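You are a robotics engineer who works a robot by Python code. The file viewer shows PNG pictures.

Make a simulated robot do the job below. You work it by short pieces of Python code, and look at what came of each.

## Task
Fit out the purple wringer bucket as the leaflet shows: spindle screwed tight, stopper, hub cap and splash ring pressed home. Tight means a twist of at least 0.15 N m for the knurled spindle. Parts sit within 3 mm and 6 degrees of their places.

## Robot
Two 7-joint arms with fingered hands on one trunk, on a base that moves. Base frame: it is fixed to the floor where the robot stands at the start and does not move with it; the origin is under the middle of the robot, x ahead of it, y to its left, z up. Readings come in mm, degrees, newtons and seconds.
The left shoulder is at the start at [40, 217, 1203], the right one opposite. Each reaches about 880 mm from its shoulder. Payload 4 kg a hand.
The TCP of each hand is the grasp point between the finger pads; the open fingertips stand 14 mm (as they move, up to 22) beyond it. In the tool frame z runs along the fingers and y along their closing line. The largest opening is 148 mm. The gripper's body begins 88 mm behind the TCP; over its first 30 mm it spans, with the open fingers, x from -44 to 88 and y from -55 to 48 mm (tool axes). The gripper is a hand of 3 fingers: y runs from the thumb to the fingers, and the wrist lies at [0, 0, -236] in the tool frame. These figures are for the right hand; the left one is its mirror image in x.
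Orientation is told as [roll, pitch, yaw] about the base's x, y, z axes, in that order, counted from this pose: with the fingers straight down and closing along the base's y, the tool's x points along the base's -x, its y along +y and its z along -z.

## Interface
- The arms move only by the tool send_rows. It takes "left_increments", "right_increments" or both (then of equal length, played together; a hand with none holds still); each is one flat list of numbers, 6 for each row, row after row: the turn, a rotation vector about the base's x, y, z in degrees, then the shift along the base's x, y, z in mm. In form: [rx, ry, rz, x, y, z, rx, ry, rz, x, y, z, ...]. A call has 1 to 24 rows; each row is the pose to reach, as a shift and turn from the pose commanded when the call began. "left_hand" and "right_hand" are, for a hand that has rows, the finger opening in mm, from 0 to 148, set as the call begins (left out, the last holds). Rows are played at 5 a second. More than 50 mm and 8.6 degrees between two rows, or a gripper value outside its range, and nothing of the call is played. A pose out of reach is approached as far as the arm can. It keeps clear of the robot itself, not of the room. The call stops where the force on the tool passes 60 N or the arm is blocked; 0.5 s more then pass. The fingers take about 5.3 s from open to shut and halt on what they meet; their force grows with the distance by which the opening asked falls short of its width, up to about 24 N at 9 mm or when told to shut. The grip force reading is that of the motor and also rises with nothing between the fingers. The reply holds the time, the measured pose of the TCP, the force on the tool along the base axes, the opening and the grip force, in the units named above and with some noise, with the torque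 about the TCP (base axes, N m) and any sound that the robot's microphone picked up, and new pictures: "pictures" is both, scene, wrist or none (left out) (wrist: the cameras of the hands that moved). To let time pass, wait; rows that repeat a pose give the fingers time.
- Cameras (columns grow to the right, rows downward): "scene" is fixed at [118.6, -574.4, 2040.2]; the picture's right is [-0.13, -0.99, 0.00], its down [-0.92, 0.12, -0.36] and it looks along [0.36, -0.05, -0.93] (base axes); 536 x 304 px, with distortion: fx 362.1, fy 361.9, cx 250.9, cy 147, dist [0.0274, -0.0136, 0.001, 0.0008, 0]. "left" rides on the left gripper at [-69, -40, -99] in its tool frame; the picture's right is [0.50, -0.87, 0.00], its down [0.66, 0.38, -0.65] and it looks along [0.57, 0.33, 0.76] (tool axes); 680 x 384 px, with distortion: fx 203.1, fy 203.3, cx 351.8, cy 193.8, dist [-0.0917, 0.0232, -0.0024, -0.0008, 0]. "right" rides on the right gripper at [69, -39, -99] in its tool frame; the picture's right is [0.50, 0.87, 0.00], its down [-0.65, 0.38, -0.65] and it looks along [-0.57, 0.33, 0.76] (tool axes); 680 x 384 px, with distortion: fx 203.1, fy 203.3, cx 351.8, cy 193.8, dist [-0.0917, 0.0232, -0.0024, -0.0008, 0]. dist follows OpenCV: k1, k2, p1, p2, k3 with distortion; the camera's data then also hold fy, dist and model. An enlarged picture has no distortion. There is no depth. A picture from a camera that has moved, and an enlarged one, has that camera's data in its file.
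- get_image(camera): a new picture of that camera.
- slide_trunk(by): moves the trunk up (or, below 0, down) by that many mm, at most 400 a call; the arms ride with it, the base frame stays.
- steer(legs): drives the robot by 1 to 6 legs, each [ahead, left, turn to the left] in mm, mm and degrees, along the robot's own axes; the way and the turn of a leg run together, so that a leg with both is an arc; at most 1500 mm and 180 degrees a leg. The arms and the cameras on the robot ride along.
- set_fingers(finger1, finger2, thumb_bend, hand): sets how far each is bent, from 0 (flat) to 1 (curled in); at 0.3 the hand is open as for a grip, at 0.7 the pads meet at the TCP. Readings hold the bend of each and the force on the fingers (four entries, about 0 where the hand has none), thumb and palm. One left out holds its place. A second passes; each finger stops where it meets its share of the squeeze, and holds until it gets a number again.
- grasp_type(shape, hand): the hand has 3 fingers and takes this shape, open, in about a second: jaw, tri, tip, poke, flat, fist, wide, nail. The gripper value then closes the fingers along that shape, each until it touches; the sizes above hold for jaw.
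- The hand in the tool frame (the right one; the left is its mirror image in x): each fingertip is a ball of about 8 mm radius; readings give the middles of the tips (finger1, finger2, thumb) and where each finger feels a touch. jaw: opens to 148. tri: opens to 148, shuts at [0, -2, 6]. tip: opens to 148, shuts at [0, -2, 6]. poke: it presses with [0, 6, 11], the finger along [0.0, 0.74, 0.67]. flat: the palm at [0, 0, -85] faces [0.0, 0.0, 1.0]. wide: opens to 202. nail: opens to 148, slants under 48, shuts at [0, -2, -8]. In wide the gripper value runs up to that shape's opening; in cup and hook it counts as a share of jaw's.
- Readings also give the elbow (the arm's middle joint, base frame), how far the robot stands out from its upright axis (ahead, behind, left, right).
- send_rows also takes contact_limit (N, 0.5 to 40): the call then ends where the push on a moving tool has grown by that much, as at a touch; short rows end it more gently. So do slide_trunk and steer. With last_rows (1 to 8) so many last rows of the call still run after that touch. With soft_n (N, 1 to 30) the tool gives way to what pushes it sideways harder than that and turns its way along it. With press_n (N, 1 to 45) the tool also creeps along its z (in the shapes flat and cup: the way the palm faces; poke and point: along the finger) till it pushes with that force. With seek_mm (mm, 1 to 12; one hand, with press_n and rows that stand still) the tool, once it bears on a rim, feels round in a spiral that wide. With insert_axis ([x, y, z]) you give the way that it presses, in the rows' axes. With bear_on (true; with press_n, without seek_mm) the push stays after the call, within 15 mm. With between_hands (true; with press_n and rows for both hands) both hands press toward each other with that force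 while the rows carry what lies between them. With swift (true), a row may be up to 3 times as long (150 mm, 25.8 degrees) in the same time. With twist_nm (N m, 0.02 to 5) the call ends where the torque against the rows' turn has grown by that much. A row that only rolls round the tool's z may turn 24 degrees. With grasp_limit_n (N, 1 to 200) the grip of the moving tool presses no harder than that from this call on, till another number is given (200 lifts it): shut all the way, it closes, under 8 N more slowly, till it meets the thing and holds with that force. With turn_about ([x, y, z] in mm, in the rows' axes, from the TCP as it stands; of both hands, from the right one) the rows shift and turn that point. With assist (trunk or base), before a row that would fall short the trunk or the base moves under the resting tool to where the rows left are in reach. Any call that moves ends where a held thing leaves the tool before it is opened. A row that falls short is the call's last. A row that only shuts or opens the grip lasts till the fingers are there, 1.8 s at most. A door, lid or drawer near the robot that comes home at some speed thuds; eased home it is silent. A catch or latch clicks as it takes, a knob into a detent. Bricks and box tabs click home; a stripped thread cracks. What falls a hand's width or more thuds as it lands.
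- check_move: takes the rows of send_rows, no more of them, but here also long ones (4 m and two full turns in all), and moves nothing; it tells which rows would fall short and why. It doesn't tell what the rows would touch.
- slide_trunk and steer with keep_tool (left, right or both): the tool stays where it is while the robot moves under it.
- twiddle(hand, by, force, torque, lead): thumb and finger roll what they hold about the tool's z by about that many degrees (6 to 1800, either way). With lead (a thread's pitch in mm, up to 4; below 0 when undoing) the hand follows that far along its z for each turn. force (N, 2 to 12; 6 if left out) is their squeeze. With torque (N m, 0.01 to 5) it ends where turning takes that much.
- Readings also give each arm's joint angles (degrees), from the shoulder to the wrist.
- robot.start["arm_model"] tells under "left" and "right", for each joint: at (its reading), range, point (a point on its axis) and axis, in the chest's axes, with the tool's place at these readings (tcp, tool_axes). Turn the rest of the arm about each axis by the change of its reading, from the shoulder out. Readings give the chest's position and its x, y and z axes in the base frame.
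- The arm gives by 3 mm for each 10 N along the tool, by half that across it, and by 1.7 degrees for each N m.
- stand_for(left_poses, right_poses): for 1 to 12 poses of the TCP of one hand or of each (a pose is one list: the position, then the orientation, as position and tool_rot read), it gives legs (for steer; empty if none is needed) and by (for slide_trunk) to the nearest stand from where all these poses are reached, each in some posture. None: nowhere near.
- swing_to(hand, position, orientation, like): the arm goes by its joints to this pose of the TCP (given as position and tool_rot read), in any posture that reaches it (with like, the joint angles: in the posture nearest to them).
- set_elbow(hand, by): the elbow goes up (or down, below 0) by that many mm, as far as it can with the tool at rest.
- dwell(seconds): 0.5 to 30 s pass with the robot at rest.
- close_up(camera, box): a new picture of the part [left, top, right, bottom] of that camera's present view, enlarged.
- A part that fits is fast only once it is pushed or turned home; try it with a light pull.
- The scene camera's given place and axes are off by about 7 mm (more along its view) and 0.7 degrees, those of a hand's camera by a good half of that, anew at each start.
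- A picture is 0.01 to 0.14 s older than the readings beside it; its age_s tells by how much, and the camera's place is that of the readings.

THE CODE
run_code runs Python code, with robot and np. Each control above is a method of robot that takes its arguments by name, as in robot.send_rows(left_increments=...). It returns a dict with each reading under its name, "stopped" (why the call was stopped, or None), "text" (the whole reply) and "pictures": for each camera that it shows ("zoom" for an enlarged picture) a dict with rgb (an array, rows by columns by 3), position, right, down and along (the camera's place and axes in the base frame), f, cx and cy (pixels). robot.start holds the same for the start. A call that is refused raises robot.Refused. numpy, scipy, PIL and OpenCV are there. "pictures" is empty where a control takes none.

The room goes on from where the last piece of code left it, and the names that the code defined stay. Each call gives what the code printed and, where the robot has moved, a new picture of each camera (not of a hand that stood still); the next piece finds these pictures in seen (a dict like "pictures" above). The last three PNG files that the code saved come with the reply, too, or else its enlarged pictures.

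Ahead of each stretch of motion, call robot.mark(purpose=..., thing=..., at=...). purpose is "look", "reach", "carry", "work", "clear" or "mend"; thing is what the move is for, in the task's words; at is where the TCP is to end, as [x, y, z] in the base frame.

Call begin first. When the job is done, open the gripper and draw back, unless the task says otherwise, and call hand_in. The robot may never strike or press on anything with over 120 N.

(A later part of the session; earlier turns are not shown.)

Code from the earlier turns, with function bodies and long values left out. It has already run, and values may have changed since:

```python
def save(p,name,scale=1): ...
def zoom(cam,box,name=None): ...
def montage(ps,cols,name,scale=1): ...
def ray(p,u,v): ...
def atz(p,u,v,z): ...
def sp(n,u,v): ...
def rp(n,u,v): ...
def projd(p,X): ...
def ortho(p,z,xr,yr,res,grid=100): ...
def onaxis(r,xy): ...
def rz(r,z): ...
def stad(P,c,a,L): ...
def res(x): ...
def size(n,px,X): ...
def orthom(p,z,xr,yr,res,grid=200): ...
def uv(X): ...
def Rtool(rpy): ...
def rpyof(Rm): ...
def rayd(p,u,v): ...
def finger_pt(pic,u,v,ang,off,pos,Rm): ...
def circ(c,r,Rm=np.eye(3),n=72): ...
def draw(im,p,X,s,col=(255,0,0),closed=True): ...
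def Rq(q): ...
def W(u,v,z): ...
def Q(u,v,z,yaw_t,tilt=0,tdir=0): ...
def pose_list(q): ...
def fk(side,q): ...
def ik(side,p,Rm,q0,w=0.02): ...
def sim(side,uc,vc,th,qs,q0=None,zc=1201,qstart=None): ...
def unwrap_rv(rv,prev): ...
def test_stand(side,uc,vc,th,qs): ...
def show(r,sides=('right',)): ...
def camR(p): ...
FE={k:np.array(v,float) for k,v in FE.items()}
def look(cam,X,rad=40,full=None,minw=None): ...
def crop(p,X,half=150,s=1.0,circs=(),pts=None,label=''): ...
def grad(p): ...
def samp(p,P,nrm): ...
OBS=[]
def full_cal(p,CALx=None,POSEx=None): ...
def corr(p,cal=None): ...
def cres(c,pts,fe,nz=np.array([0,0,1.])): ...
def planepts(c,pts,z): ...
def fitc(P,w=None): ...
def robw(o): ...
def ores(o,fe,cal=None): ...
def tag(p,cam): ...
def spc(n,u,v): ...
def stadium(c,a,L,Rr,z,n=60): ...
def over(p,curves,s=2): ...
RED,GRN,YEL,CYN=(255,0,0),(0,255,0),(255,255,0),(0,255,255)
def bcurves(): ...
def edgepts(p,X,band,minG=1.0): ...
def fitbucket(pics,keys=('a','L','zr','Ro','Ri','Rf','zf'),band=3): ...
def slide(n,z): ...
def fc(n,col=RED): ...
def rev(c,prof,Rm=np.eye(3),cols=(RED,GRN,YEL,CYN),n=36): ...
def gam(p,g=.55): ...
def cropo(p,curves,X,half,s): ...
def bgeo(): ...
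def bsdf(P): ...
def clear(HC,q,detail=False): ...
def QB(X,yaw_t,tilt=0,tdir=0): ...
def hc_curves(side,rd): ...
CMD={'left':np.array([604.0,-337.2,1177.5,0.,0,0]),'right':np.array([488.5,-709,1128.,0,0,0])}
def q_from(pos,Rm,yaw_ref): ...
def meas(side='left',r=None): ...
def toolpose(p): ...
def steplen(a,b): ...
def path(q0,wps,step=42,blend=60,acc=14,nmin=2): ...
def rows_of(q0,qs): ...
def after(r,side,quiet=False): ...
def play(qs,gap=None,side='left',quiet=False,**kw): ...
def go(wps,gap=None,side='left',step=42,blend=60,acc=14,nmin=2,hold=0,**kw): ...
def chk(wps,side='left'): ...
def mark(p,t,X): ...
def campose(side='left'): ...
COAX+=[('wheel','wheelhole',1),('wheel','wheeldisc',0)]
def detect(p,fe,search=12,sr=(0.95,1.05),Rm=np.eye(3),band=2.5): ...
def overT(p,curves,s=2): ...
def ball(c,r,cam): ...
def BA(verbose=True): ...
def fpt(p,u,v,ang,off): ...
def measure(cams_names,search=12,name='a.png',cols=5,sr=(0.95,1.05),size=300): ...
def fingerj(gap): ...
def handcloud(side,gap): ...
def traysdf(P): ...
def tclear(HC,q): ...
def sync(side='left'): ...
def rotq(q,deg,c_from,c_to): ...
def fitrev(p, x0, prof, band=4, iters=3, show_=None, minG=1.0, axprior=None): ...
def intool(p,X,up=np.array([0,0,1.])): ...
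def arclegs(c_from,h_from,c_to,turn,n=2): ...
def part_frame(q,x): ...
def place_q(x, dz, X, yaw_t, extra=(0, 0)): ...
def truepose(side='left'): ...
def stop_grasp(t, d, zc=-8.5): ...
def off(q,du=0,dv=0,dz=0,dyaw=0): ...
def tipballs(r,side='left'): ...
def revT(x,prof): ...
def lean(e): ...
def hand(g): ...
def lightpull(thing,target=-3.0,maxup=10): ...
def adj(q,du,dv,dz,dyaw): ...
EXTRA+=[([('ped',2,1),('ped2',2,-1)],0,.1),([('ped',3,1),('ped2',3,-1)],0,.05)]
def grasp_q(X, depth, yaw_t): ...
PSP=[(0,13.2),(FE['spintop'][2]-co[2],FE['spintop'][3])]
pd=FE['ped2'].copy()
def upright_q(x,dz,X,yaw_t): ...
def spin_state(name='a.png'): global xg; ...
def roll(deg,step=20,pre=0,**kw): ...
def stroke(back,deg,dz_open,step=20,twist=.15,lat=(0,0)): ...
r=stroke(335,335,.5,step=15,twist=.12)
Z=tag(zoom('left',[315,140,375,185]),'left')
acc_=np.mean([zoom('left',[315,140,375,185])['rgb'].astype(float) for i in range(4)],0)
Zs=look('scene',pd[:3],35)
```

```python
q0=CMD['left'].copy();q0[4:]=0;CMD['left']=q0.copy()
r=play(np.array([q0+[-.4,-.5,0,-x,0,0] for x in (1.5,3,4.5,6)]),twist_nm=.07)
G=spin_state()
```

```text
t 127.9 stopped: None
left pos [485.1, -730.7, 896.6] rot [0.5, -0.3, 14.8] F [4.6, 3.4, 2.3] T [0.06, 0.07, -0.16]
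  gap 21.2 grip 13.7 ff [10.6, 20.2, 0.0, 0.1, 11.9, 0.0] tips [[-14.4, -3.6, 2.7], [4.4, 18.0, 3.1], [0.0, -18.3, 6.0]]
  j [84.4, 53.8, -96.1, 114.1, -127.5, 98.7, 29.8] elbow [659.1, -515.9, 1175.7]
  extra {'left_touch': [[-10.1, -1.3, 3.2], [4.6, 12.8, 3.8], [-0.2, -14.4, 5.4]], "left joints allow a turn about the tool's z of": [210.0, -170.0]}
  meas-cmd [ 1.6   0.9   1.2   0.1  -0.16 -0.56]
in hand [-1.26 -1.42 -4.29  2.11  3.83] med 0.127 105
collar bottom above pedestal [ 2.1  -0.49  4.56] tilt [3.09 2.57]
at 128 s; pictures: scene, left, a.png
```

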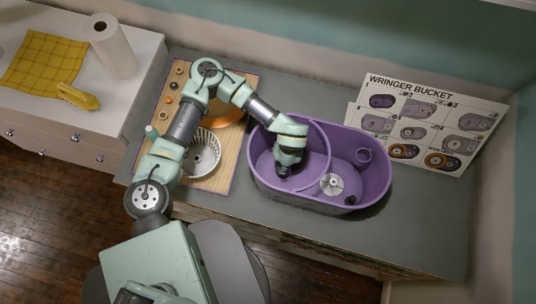

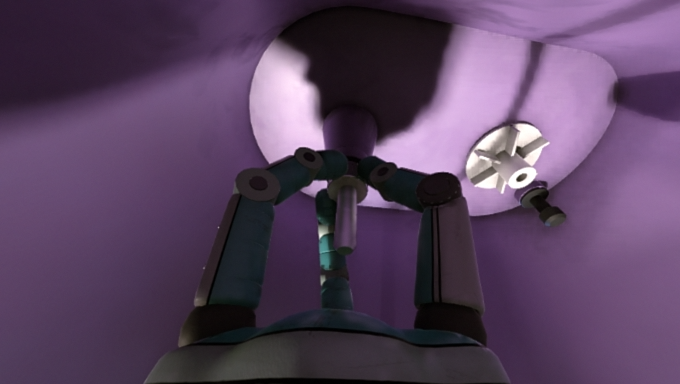

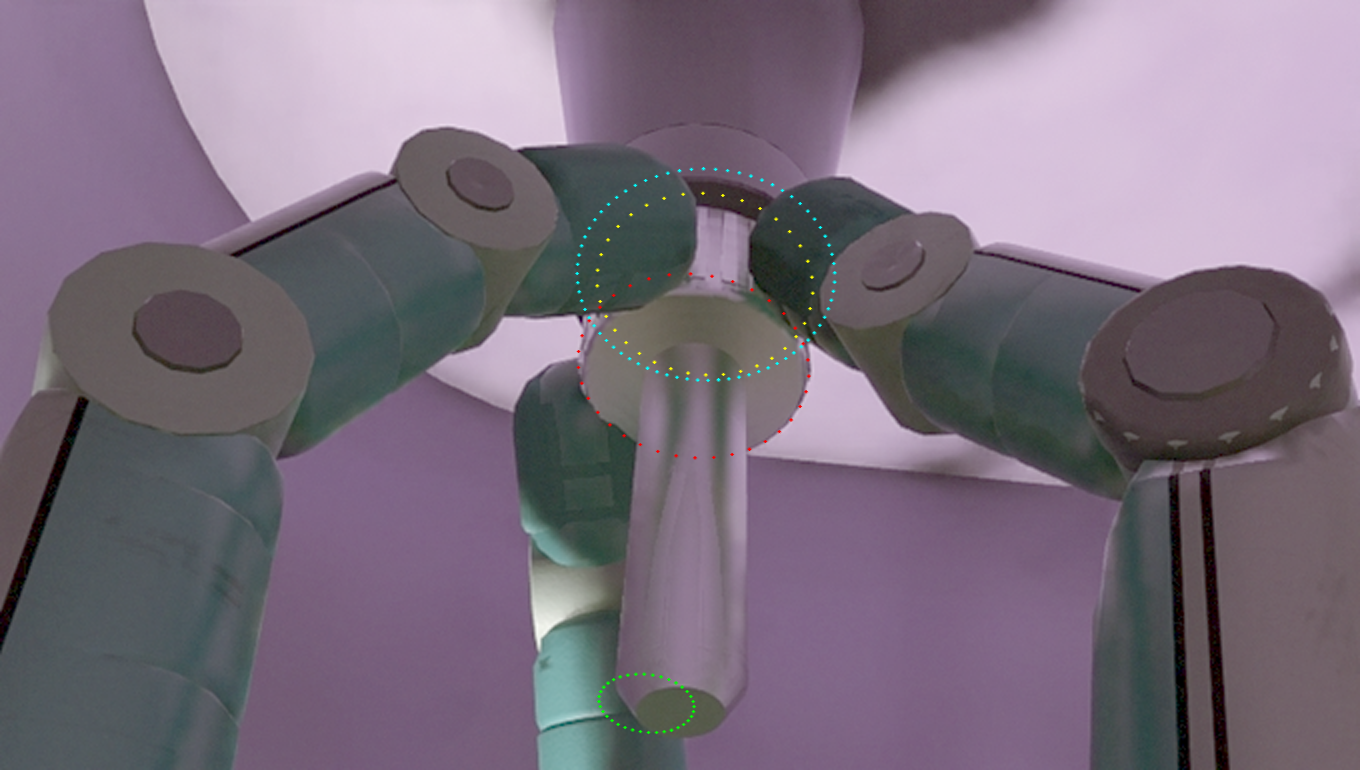

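```python
print([l for l in r['text'].split('\n') if not l.startswith(('left_','right_'))])
mark('mend','knurled spindle',CMD['left'])
r=play([CMD['left'].copy()],gap=35)
xg=np.array([-1.7,1.,-1.5,0,0]);G=spin_state()
Z=tag(zoom('left',[315,140,375,185]),'left');Z['rgb']=np.mean([zoom('left',[315,140,375,185])['rgb'].astype(float) for i in range(4)],0).astype(np.uint8)
save(gam(Z,.45),'b.png',2)
```

```text
['clock: 127.9', "left joints allow a turn about the tool's z of: [210.0, -170.0]", 'trunk travel left (down, up): [-375.0, 131.0]', 'robot x, y, heading: [104.9, -378.4, -74.1]', 'stands out: [503.0, 276.0, 562.0, 627.0]', 'chest position: [108.2, -384.6, 1204.6]', 'chest axes: [[0.2726, -0.9621, -0.0028], [0.9621, 0.2726, 0.0], [0.0008, -0.0027, 1.0]]']
t 129.6 stopped: None
left pos [484.4, -730.1, 896.0] rot [0.4, -0.2, 14.7] F [0.3, -0.5, 0.4] T [-0.01, -0.03, 0.01]
  gap 32.2 grip 0.0 ff [0.1, 0.3, 0.1, 0.0, 0.0, 0.1] tips [[-13.7, 11.9, 4.2], [14.6, 18.6, 3.6], [-0.3, -23.0, 5.1]]
  j [84.4, 53.9, -96.1, 114.1, -127.6, 98.6, 29.7] elbow [659.1, -515.9, 1175.7]
  extra {'left_mean force': [0.91, 2.11, 1.65], 'left_touch': [None, [12.3, 12.2, 4.0], None], 'right_mean force': [0.02, -0.07, 0.02], "left joints allow a turn about the tool's z of": [210.0, -170.0]}
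  meas-cmd [ 0.9   1.5   0.6  -0.   -0.09 -0.44]
in hand [-2.48  0.67 -1.64  1.24  0.52] med 0.222 64
collar bottom above pedestal [4.63 0.54 1.64] tilt [-0.01  0.88]
at 130 s; pictures: scene, left, a.png, b.png
```

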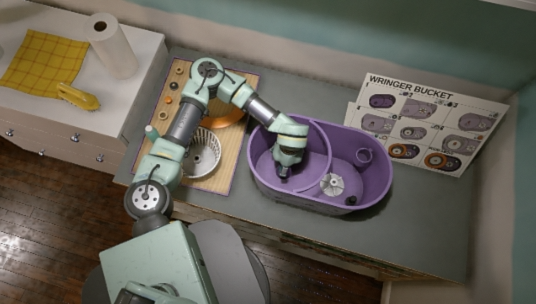

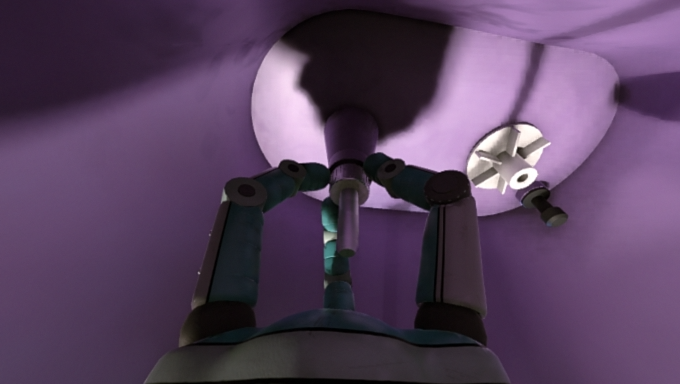

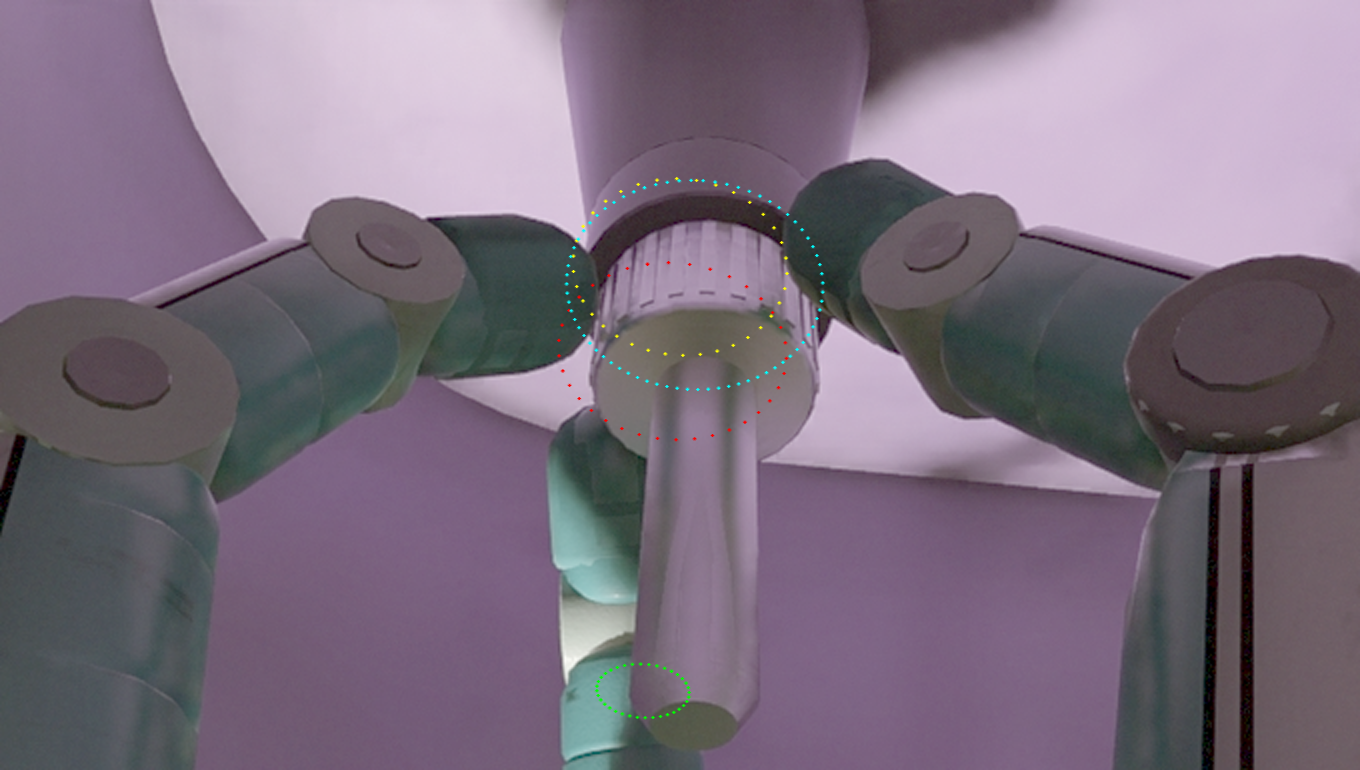

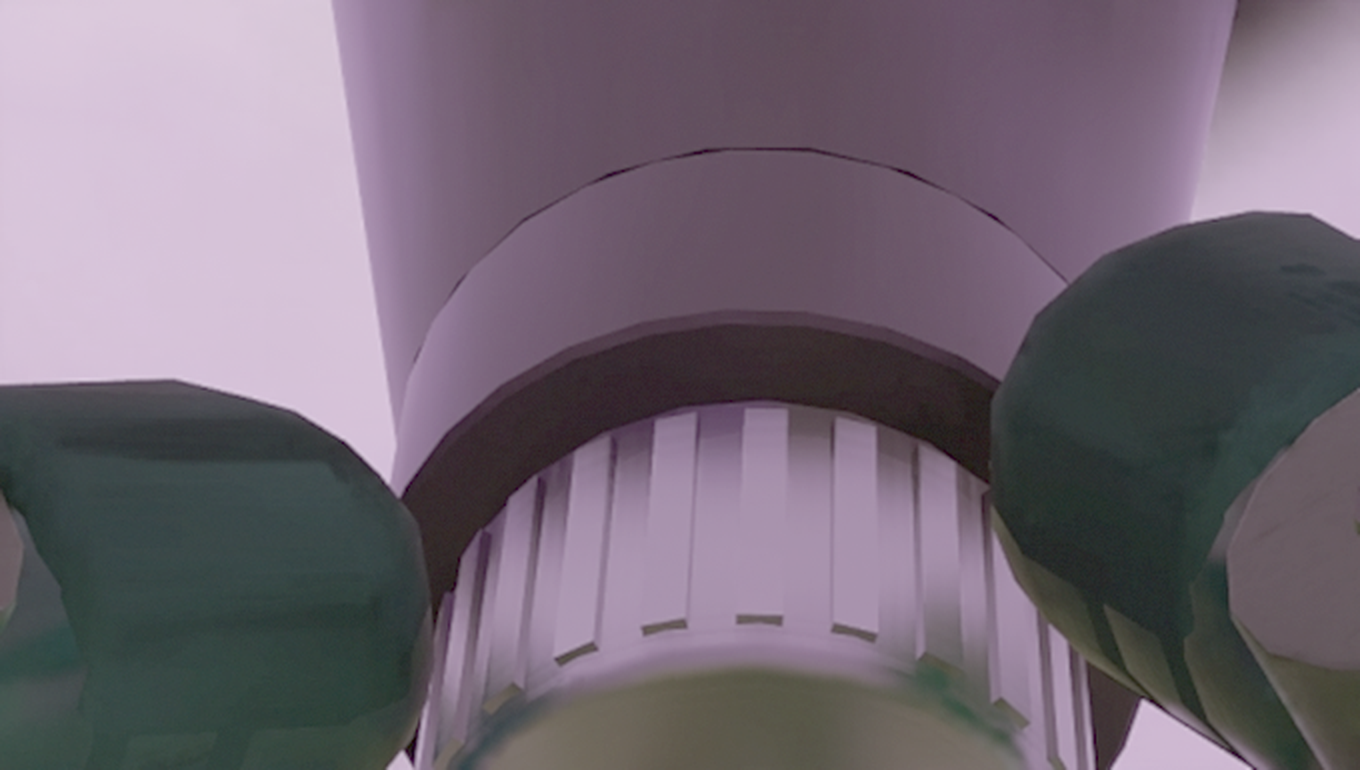

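```python
pt,Rt=toolpose(G);pp=dict(G);pp['stop']=None
o,d=ray(corr(pp),705/2,388/2);X=rz((o,d),pd[2]+17.3);x0=intool(G,X);print(X,x0)
xg=fitrev(gam(G,.6),x0,PSP,band=9,axprior=x0[3:]);save(overT(gam(G,.45),revT(xg,PSP+[(-17,13.6),(-17.3,16.7)])),'a.png')
measure([('scene',['wheel3'])],search=8,name='b.png');o_=OBS[-1];o_['ok']=False;robw(o_);print(fitc(planepts(corr(o_['p']),o_['pts'],FE['wheel3'][2]),o_['w']),FE['wheel3'])
```

```text
[ 481.34 -731.44  897.13] [ 4.63  0.4  -0.35  0.39  0.3 ]
in hand [ 4.35  0.41 -1.47  0.57  0.33] med 0.073 172
[ 411.25 -889.62   12.85] [ 411.81 -888.18  846.94   12.85]
at 130 s; pictures: a.png, b.png
```

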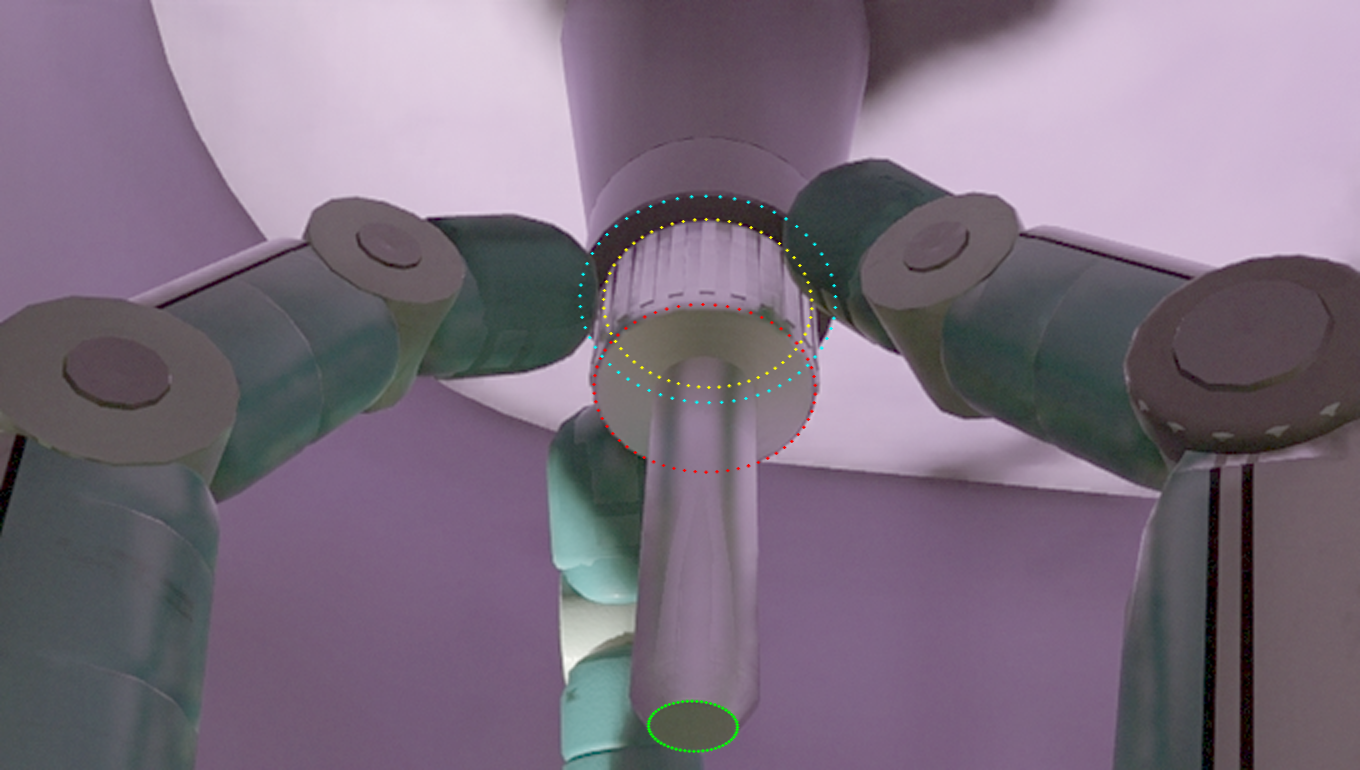

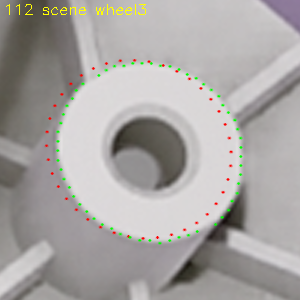

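```python
q0=CMD['left'].copy();q=q0.copy();q[:3]+=Rq(q0)@np.array([6.0,-.6,0]);q[4:]=[.15,.4]
mark('mend','knurled spindle',q)
r=play([q0+(q-q0)*.5,q,q],gap=42);CMD['left'][4:]=0
xg=np.array([-1.7,1.,-1.5,0,0]);G=spin_state()
tp=np.array(r['left_fingertips']);print(np.degrees(np.arctan2(tp[:,1],tp[:,0])),np.hypot(tp[:,0],tp[:,1]))
```

```text
t 130.7 stopped: None
left pos [479.0, -733.7, 896.5] rot [0.0, -0.2, 14.6] F [-1.0, 0.1, 0.6] T [0.02, 0.01, 0.01]
  gap 41.2 grip 0.1 ff [0.1, 0.1, 0.0, 0.1, 0.0, 0.0] tips [[-25.2, 14.8, 6.4], [24.9, 13.7, 6.7], [0.3, -28.8, 6.7]]
  j [84.1, 53.1, -95.8, 114.6, -128.0, 98.5, 31.1] elbow [652.4, -517.5, 1176.5]
  extra {"left joints allow a turn about the tool's z of": [210.0, -170.0]}
  meas-cmd [ 1.15  0.    1.1  -0.1  -0.34 -0.45]
in hand [-3.35  0.7  -1.86 -0.03  0.24] med 0.061 154
collar bottom above pedestal [-3.79 -0.79  2.59] tilt [0.19 0.  ]
[149.57  28.82 -89.4 ] [29.22 28.42 28.8 ]
at 131 s; pictures: scene, left, a.png
```

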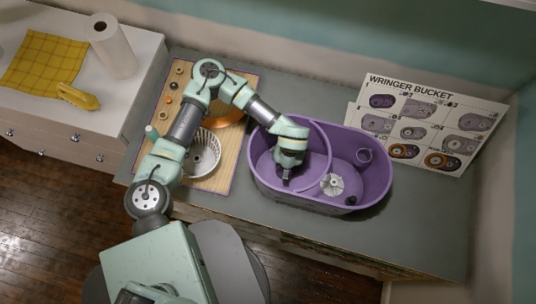

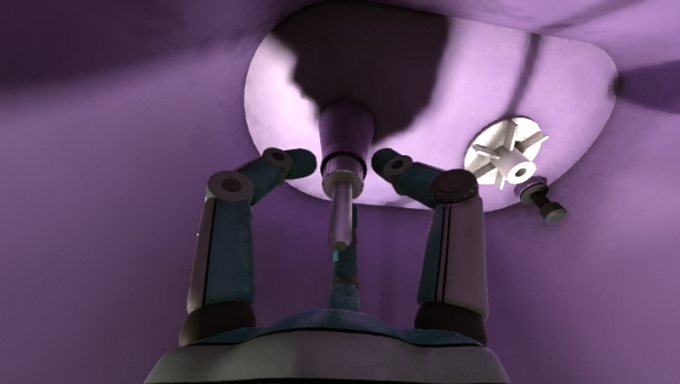

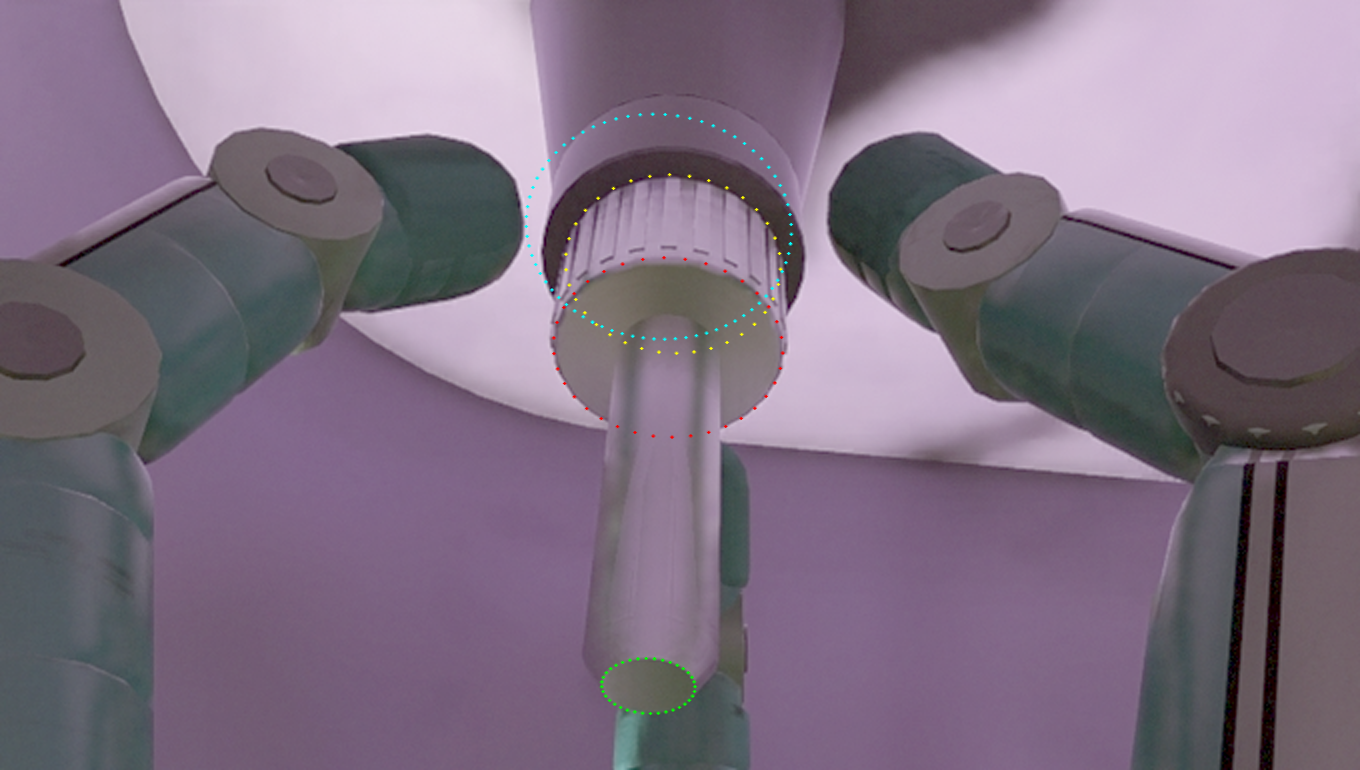

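```python
q=CMD['left'].copy();q[:3]+=Rq(q)@np.array([-1.4,-.2,0])
r=play([q],gap=33,quiet=True)
r=play([q],gap=0);tp=np.array(r['left_fingertips']);print(np.degrees(np.arctan2(tp[:,1],tp[:,0])),np.hypot(tp[:,0],tp[:,1]))
def knurl():
    Z=tag(zoom('left',[315,140,375,185]),'left');Z['rgb']=np.mean([zoom('left',[315,140,375,185])['rgb'].astype(float) for i in range(2)],0).astype(np.uint8);return gam(Z,.45)
K0=knurl()
mark('work','knurled spindle',q)
r=play(np.array([q+[0,0,0,-x,0,0] for x in np.arange(3,61,3)]),twist_nm=.15)
tp=np.array(r['left_fingertips']);print('turned',q[3]-CMD['left'][3],np.degrees(np.arctan2(tp[:,1],tp[:,0])),np.hypot(tp[:,0],tp[:,1]))
K1=knurl();montage([K0,K1],2,'a.png')
```

```text
t 132.1 stopped: None
left pos [479.4, -732.7, 895.0] rot [0.1, -0.1, 14.7] F [-0.1, 1.4, 0.1] T [-0.02, 0.01, -0.01]
  gap 29.7 grip 9.9 ff [8.7, 7.6, 0.0, 0.0, 6.5, 0.1] tips [[-17.2, 9.7, 6.0], [15.9, 8.6, 4.0], [-0.1, -18.7, 3.8]]
  j [84.0, 53.1, -95.8, 114.5, -128.0, 98.4, 31.0] elbow [657.6, -516.9, 1176.0]
  extra {'left_mean force': [-0.08, 0.82, -0.5], 'left_touch': [[-13.5, 6.8, 4.4], [10.7, 6.6, 4.2], [0.1, -13.2, 3.6]], 'right_mean force': [0.13, 0.17, 0.16], "left joints allow a turn about the tool's z of": [210.0, -170.0]}
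  meas-cmd [ 0.15  0.84 -0.4  -0.   -0.07 -0.12]
[150.58  28.41 -90.31] [19.75 18.08 18.7 ]
t 134.6 stopped: stopped in row 7 (left hand): the torque grew by the amount asked; the commanded pose is now the measured one
left pos [479.0, -732.4, 895.0] rot [0.1, -0.1, -2.7] F [0.6, 1.6, 0.2] T [0.02, 0.0, 0.16]
  gap 28.8 grip 14.2 ff [13.3, 10.4, 0.1, 0.0, 9.2, 0.0] tips [[-16.0, 11.6, 5.5], [15.7, 8.2, 4.0], [-0.1, -18.7, 3.8]]
  j [85.9, 52.9, -98.4, 114.5, -126.6, 96.6, 14.3] elbow [659.1, -521.3, 1181.1]
  extra {'left_touch': [[-11.5, 8.6, 4.6], [11.1, 5.3, 4.4], [-0.8, -12.4, 4.4]], "left joints allow a turn about the tool's z of": [200.0, -190.0], 'stopped in row 7 (left hand)': 'the torque grew by the amount asked; the commanded pose is now the measured one'}
  meas-cmd [0. 0. 0. 0. 0. 0.]
turned 17.400698135245136 [144.06  27.58 -90.31] [19.76 17.71 18.7 ]
at 135 s; pictures: scene, left, a.png
```

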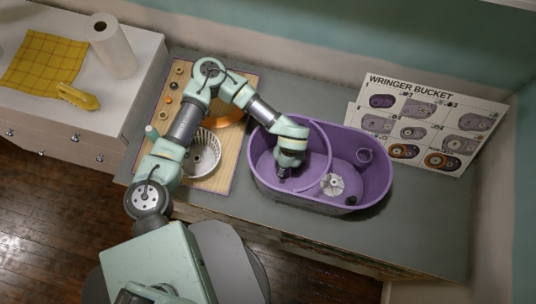

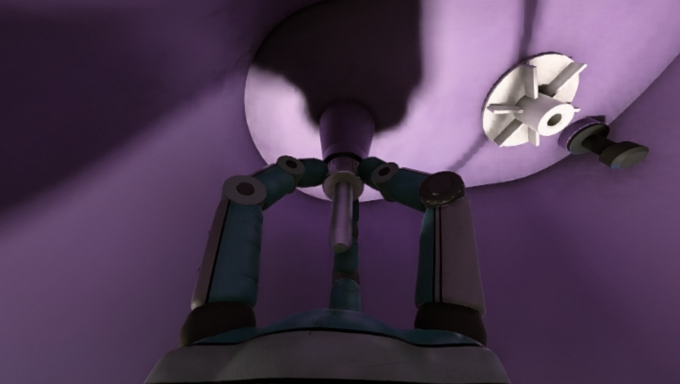

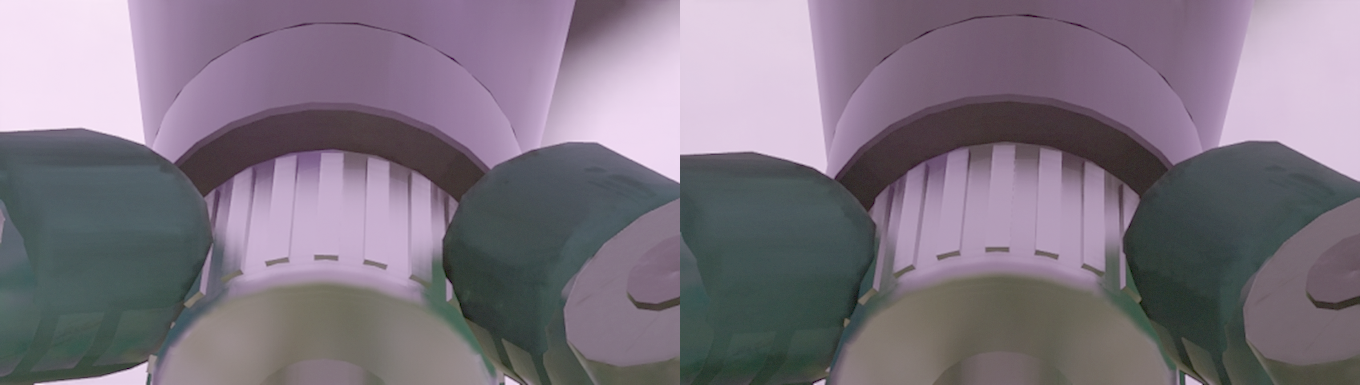

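```python
sync();q0=CMD['left'].copy();be=FE['bear'].copy()
gq=grasp_q(be,2.7,61)
wp=[off(q0,0,0,165),Q(870,-280,1062,38),Q(943,5,990,58),off(gq,0,0,70)]
qs=path(q0,wp,step=45,blend=[45,110,70],acc=11);H=hand(44);cl=[round(clear(H,q)) for q in qs];print(len(qs),cl,chk(wp+[gq]))
assert min(cl)>10
mark('clear','knurled spindle',wp[0]);r=play([q0],gap=44);
tp=np.array(r['left_fingertips']);print(np.degrees(np.arctan2(tp[:,1],tp[:,0])),np.hypot(tp[:,0],tp[:,1]));K2=knurl();montage([K1,K2],2,'c.png')
assert np.hypot(tp[:,0],tp[:,1]).min()>26
mark('reach','bearing',gq);r=play(qs);campose()
measure([('left',['bear','cap'])],search=4,cols=4,size=350,name='b.png')
```

```text
cam-cmd [-0.71  1.38  1.01 -0.08  0.18 -0.07]
63 [15, 28, 49, 57, 75, 80, 76, 73, 70, 67, 65, 64, 62, 59, 55, 50, 46, 42, 39, 37, 35, 34, 33, 33, 33, 33, 33, 33, 33, 34, 34, 34, 34, 33, 33, 34, 35, 36, 36, 37, 39, 41, 43, 46, 49, 54, 58, 64, 70, 78, 85, 96, 111, 143, 180, 218, 257, 296, 331, 350, 355, 358, 359] every row is in reach
t 135.7 stopped: None
left pos [479.3, -732.7, 895.4] rot [0.0, -0.1, -3.3] F [0.6, -0.3, 0.7] T [-0.01, -0.02, -0.06]
  gap 43.3 grip 0.3 ff [0.1, 0.0, 0.1, 0.0, 0.0, 0.0] tips [[-25.5, 15.5, 6.4], [25.1, 14.0, 4.2], [-0.1, -29.2, 5.5]]
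  j [85.9, 52.9, -98.4, 114.5, -126.6, 96.5, 14.1] elbow [659.1, -521.3, 1181.1]
  extra {'left_mean force': [-0.42, 0.67, 0.37], 'right_mean force': [0.27, -0.01, 0.14], "left joints allow a turn about the tool's z of": [200.0, -190.0]}
  meas-cmd [ 0.66 -0.99 -0.1  -0.56 -0.08  0.13]
[148.71  29.15 -90.2 ] [29.84 28.74 29.2 ]
Traceback (most recent call last):
  File "code81", line 10, in <module>
    mark('reach','bearing',gq);r=play(qs);campose()
                                 ~~~~^^^^
  File "code24", line 40, in play
    r=robot.send_rows(**a,**kw);CMD[side]=np.array(qs[-1],float)
Refused: increments must be a list of 6 to 144 entries
at 136 s; pictures: scene, left, c.png
```

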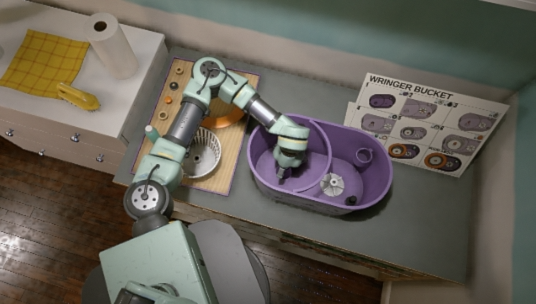

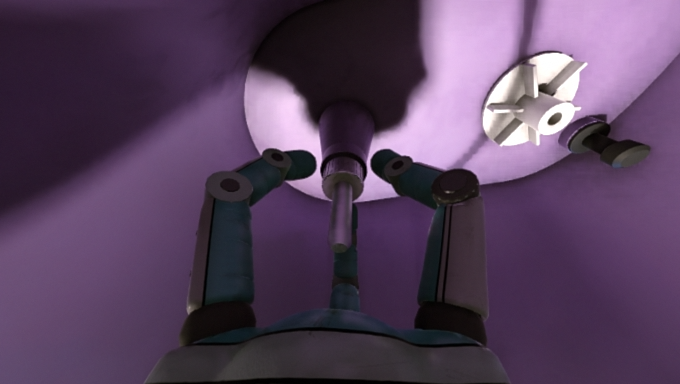

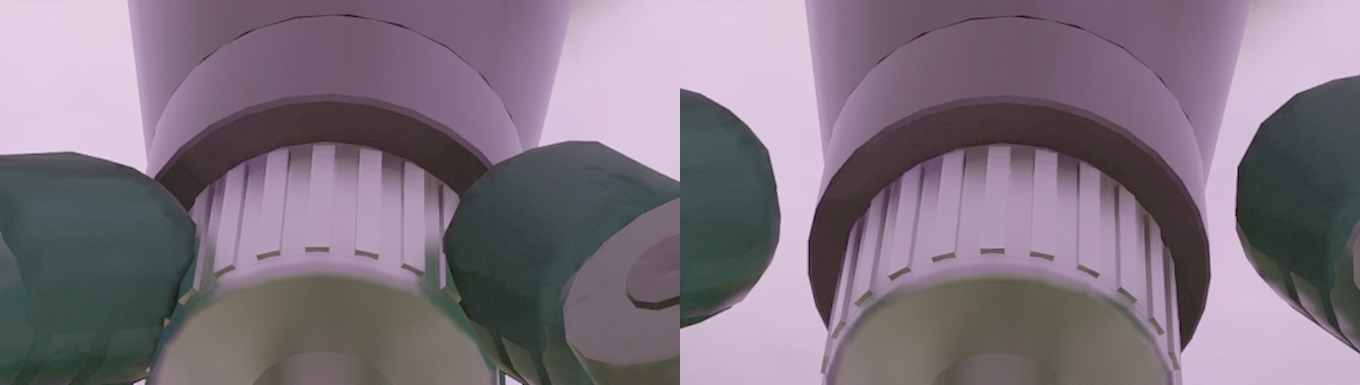

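```python
print(CMD['left']);CMD['left'][3]=(CMD['left'][3]+180)%360-180
FE['collar2']=np.r_[479.7,-731,897.3,13.3];FE['spintop2']=np.r_[479.7,-731,942.7,3.97];COAX.append(('collar2','spintop2',0))
EXTRA+=[([('collar2',3,1),('collar',3,-1)],0,.05),([('spintop2',3,1),('spintop',3,-1)],0,.03),([('spintop2',2,1),('collar2',2,-1),('spintop',2,-1),('collar',2,1)],0,.1)]
measure([('left',['collar2','spintop2'])],search=3,cols=4,size=350,name='c.png',sr=(.97,1.03))
sync();q0=CMD['left'].copy()
wp=[off(q0,0,0,165),Q(870,-280,1062,38),Q(943,5,990,58),off(gq,0,0,70)]
qs=path(q0,wp,step=45,blend=[45,110,70],acc=11);cl=[round(clear(H,q)) for q in qs];print(len(qs),cl,chk(wp+[gq]))
assert min(cl)>10 and len(qs)<=24
mark('reach','bearing',gq);r=play(qs);campose()
measure([('left',['bear','cap'])],search=4,cols=4,size=350,name='b.png')
RG2=tag(zoom('left',[330,0,680,260]),'left');save(RG2,'a.png',2)
```

```text
[ 478.64 -731.71  895.5  -362.74   -0.02   -0.13]
cam-cmd [ 0.21 -1.99  0.53 -0.41 -0.19  0.03]
21 [15, 27, 49, 57, 70, 52, 33, 33, 45, 76, 110, 147, 185, 222, 260, 298, 333, 351, 355, 358, 359] every row is in reach
t 141.1 stopped: None
left pos [870.7, -363.3, 889.0] rot [-0.1, 0.0, 37.4] F [0.4, -0.7, -0.8] T [-0.02, -0.05, 0.01]
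  gap 42.2 grip 0.1 ff [0.0, 0.0, 0.0, 0.0, 0.0, 0.1] tips [[-26.6, 14.9, 5.7], [25.9, 14.9, 6.1], [0.6, -30.2, 6.3]]
  j [122.3, 109.2, -120.2, 75.3, -133.7, 106.5, -43.2] elbow [645.5, -194.6, 1141.6]
  extra {"left joints allow a turn about the tool's z of": [130.0, -230.0]}
  meas-cmd [ 0.46  1.84  0.03  0.1  -0.06  0.08]
cam-cmd [-0.13  0.97 -0.25  0.   -0.07  0.07]
at 141 s; pictures: scene, left, c.png, b.png, a.png
```

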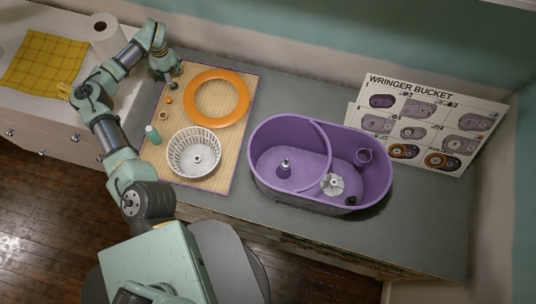

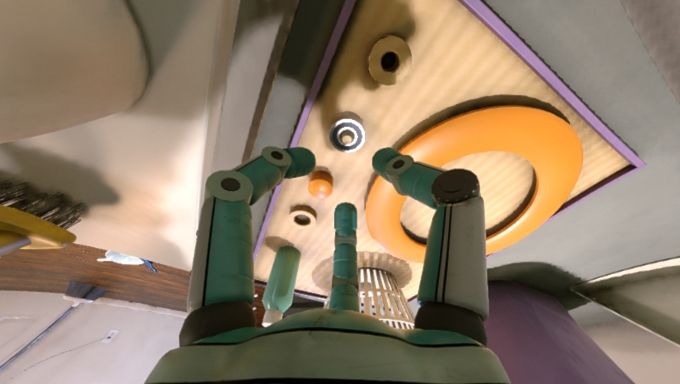

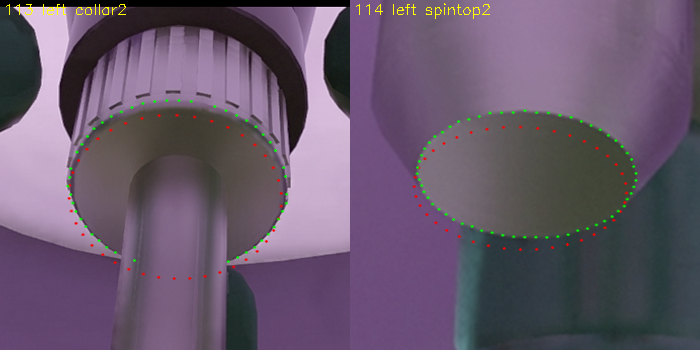

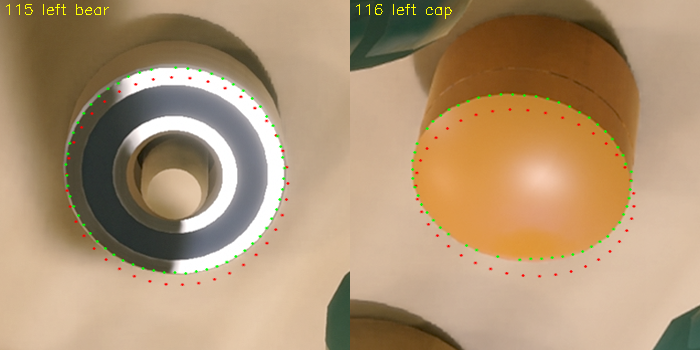

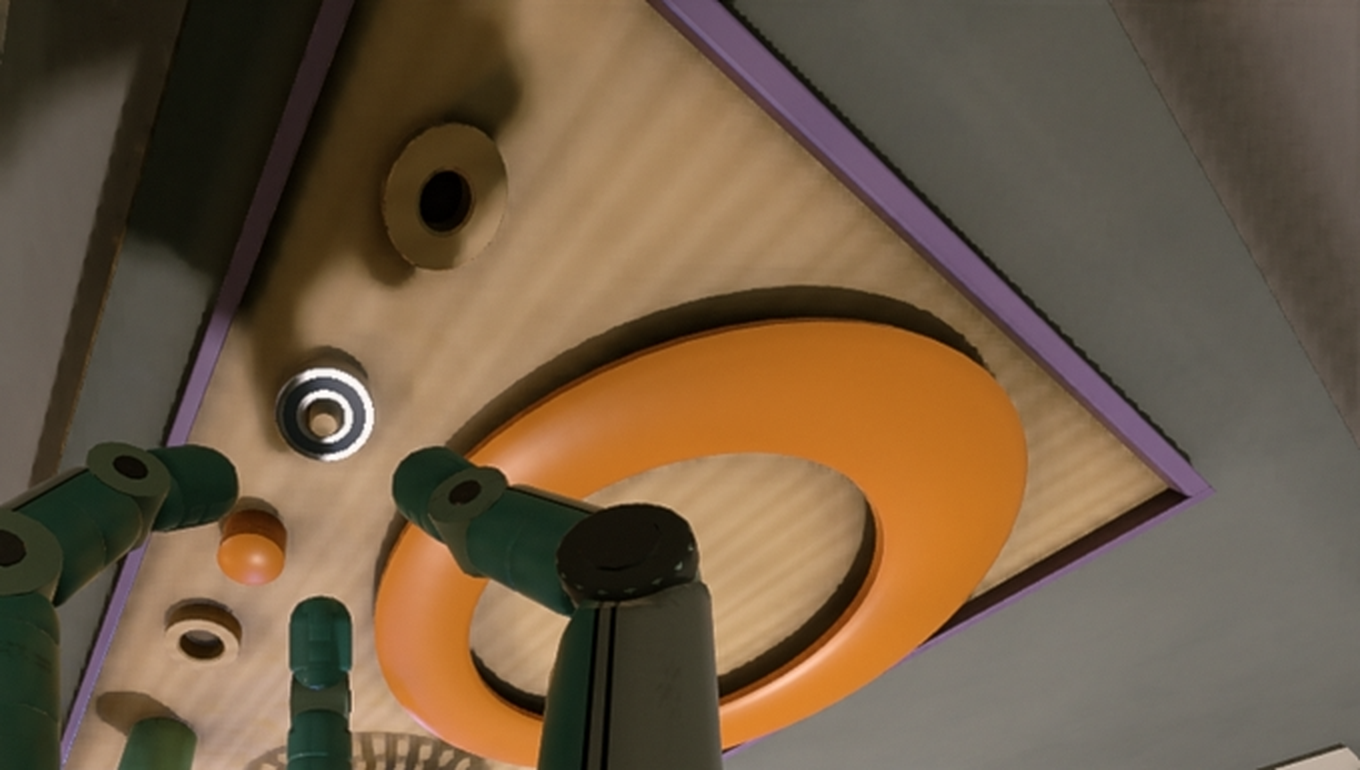

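```python
FE['hold2']=FE['hold'].copy();EXTRA+=[([('hold2',2,1),('hold',2,-1)],0,.1),([('hold2',3,1),('hold',3,-1)],0,.05)]
FE['ped3']=np.r_[480,-731,FE['ped'][2:]];EXTRA+=[([('ped3',2,1),('ped',2,-1)],0,.1),([('ped3',3,1),('ped',3,-1)],0,.05)];COAX.append(('ped3','collar2',0))
measure([('scene',['collar2','spintop2','hold2'])],search=4,cols=4,size=400,name='b.png',sr=(.97,1.03))
BA(['bear','cap','collar2','spintop2','hold2','ped']);be=FE['bear'].copy()
for u,v in [(230,318),(190,442),(210,315)]: print(uv(atz(corr(RG2),u/2,v/2,812))-uv(be))
p=OBS[115]['p'];save(over(gam(p,.7),rev(be,[(0,16.8),(-10,17.3),(-11,17.3),(0,7.3),(6,4)])),'a.png')
```

```text
bear [ 871.18 -363.67  816.24   16.78] sd [0.4  0.37 0.52] uv [943.89  17.17]
cap [ 810.36 -340.85  823.4    13.42] sd [0.39 0.35 0.48] uv [879.02  13.62]
collar2 [ 480.6  -731.88  897.33   13.37] sd [0.42 0.41 0.93] uv [ 734.24 -476.98]
hold2 [ 452.79 -965.15  973.86   20.65] sd [0.51 0.54 0.72] uv [ 802.54 -701.75]
ped [ 482.88 -730.84  879.97   16.71] sd [0.36 0.36 0.65] uv [ 735.91 -475.11]
spintop2 [ 480.51 -731.81  943.09    3.99] sd [0.42 0.41 0.83] uv [ 734.13 -476.96]
left [ 4.31 -0.77 -7.2  -0.07 -0.25  0.16] [0.1  0.1  0.1  0.06 0.05 0.06]
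pose rms [0.46 0.56 0.49 0.03 0.02 0.03] now [ 0.24  1.1  -0.22 -0.04  0.02 -0.03] bad []
[11.58 40.52]
[-34.88  35.9 ]
[ 9.22 46.19]
at 141 s; pictures: b.png, a.png
```

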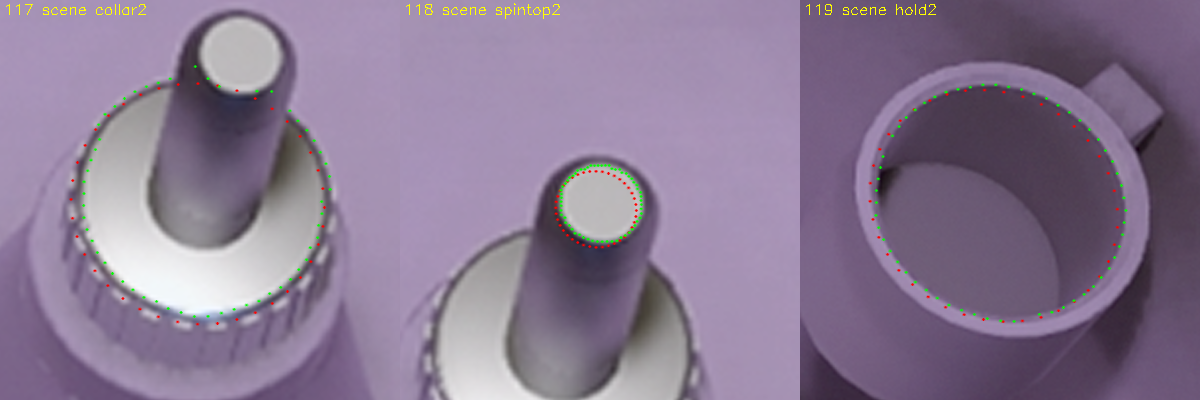

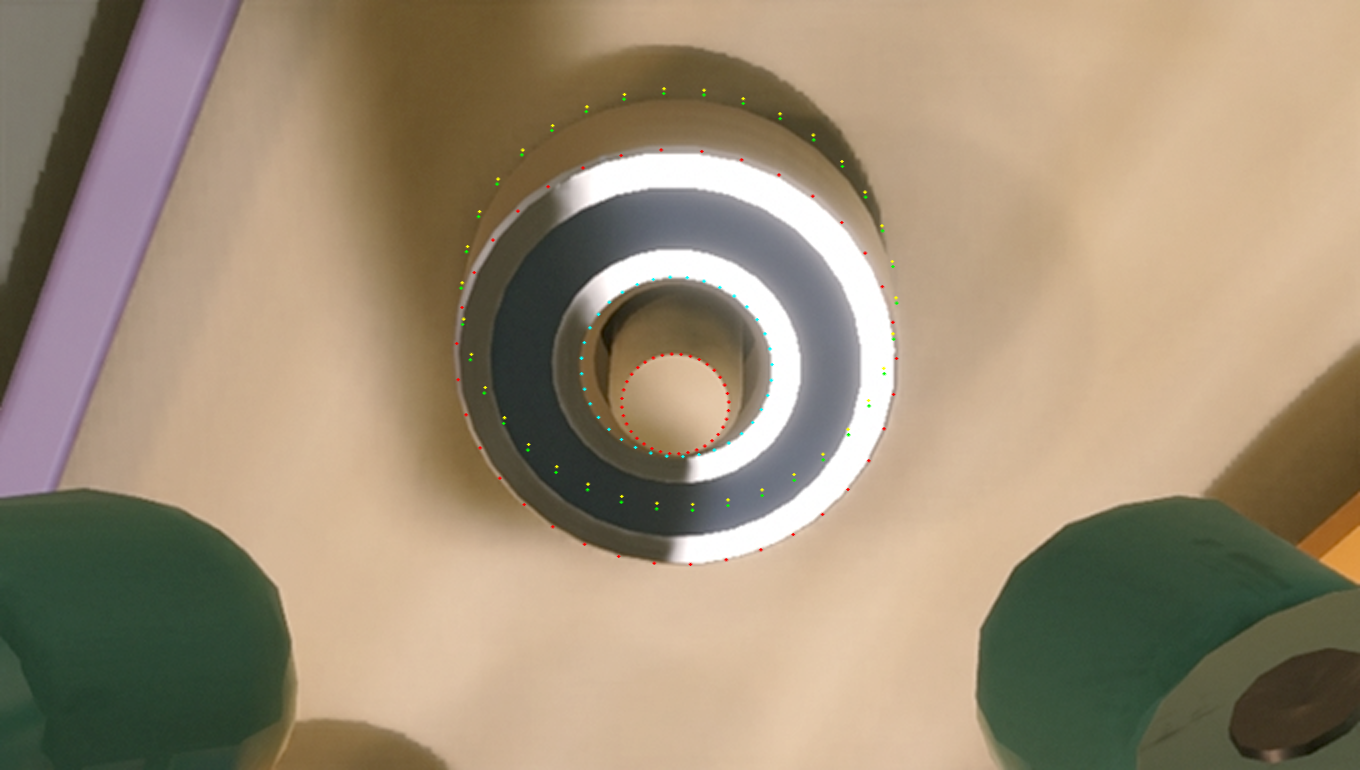

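```python
CMD['left']=truepose();gq=grasp_q(be,2.0,57);mark('reach','bearing',gq)
r=go([off(gq,0,0,13)],gap=41,step=20,acc=8,quiet=True)
PB=[(0,16.8),(0,14.2),(0,9.5),(0,7.3)]
G=tag(zoom('left',[290,120,400,215]),'left');x0=intool(G,be);xb=fitrev(gam(G,.7),x0,PB,band=9,axprior=x0[3:]);print(x0)
save(overT(gam(G,.6),revT(xb,PB)),'a.png');show(r,('left',))
```

```text
true-cmd [-0.86  0.58  0.71  0.04 -0.02  0.07]
in hand [-1.65  0.33 15.73  0.7  -0.29] med 0.066 356
[-1.35  0.34 14.9   0.48 -0.08]
t 142.5 stopped: None
left pos [869.5, -365.8, 831.6] rot [0.4, 0.2, 33.6] F [0.2, -0.2, 0.1] T [-0.01, 0.04, 0.04]
  gap 40.5 grip 0.1 ff [0.1, 0.0, 0.0, 0.0, 0.1, 0.1] tips [[-24.9, 13.8, 5.8], [25.0, 14.0, 6.3], [-0.1, -28.7, 6.3]]
  j [130.7, 109.1, -136.1, 70.6, -128.4, 95.6, -43.5] elbow [647.9, -203.8, 1123.3]
  extra {"left joints allow a turn about the tool's z of": [130.0, -230.0]}
at 142 s; pictures: scene, left, a.png
```

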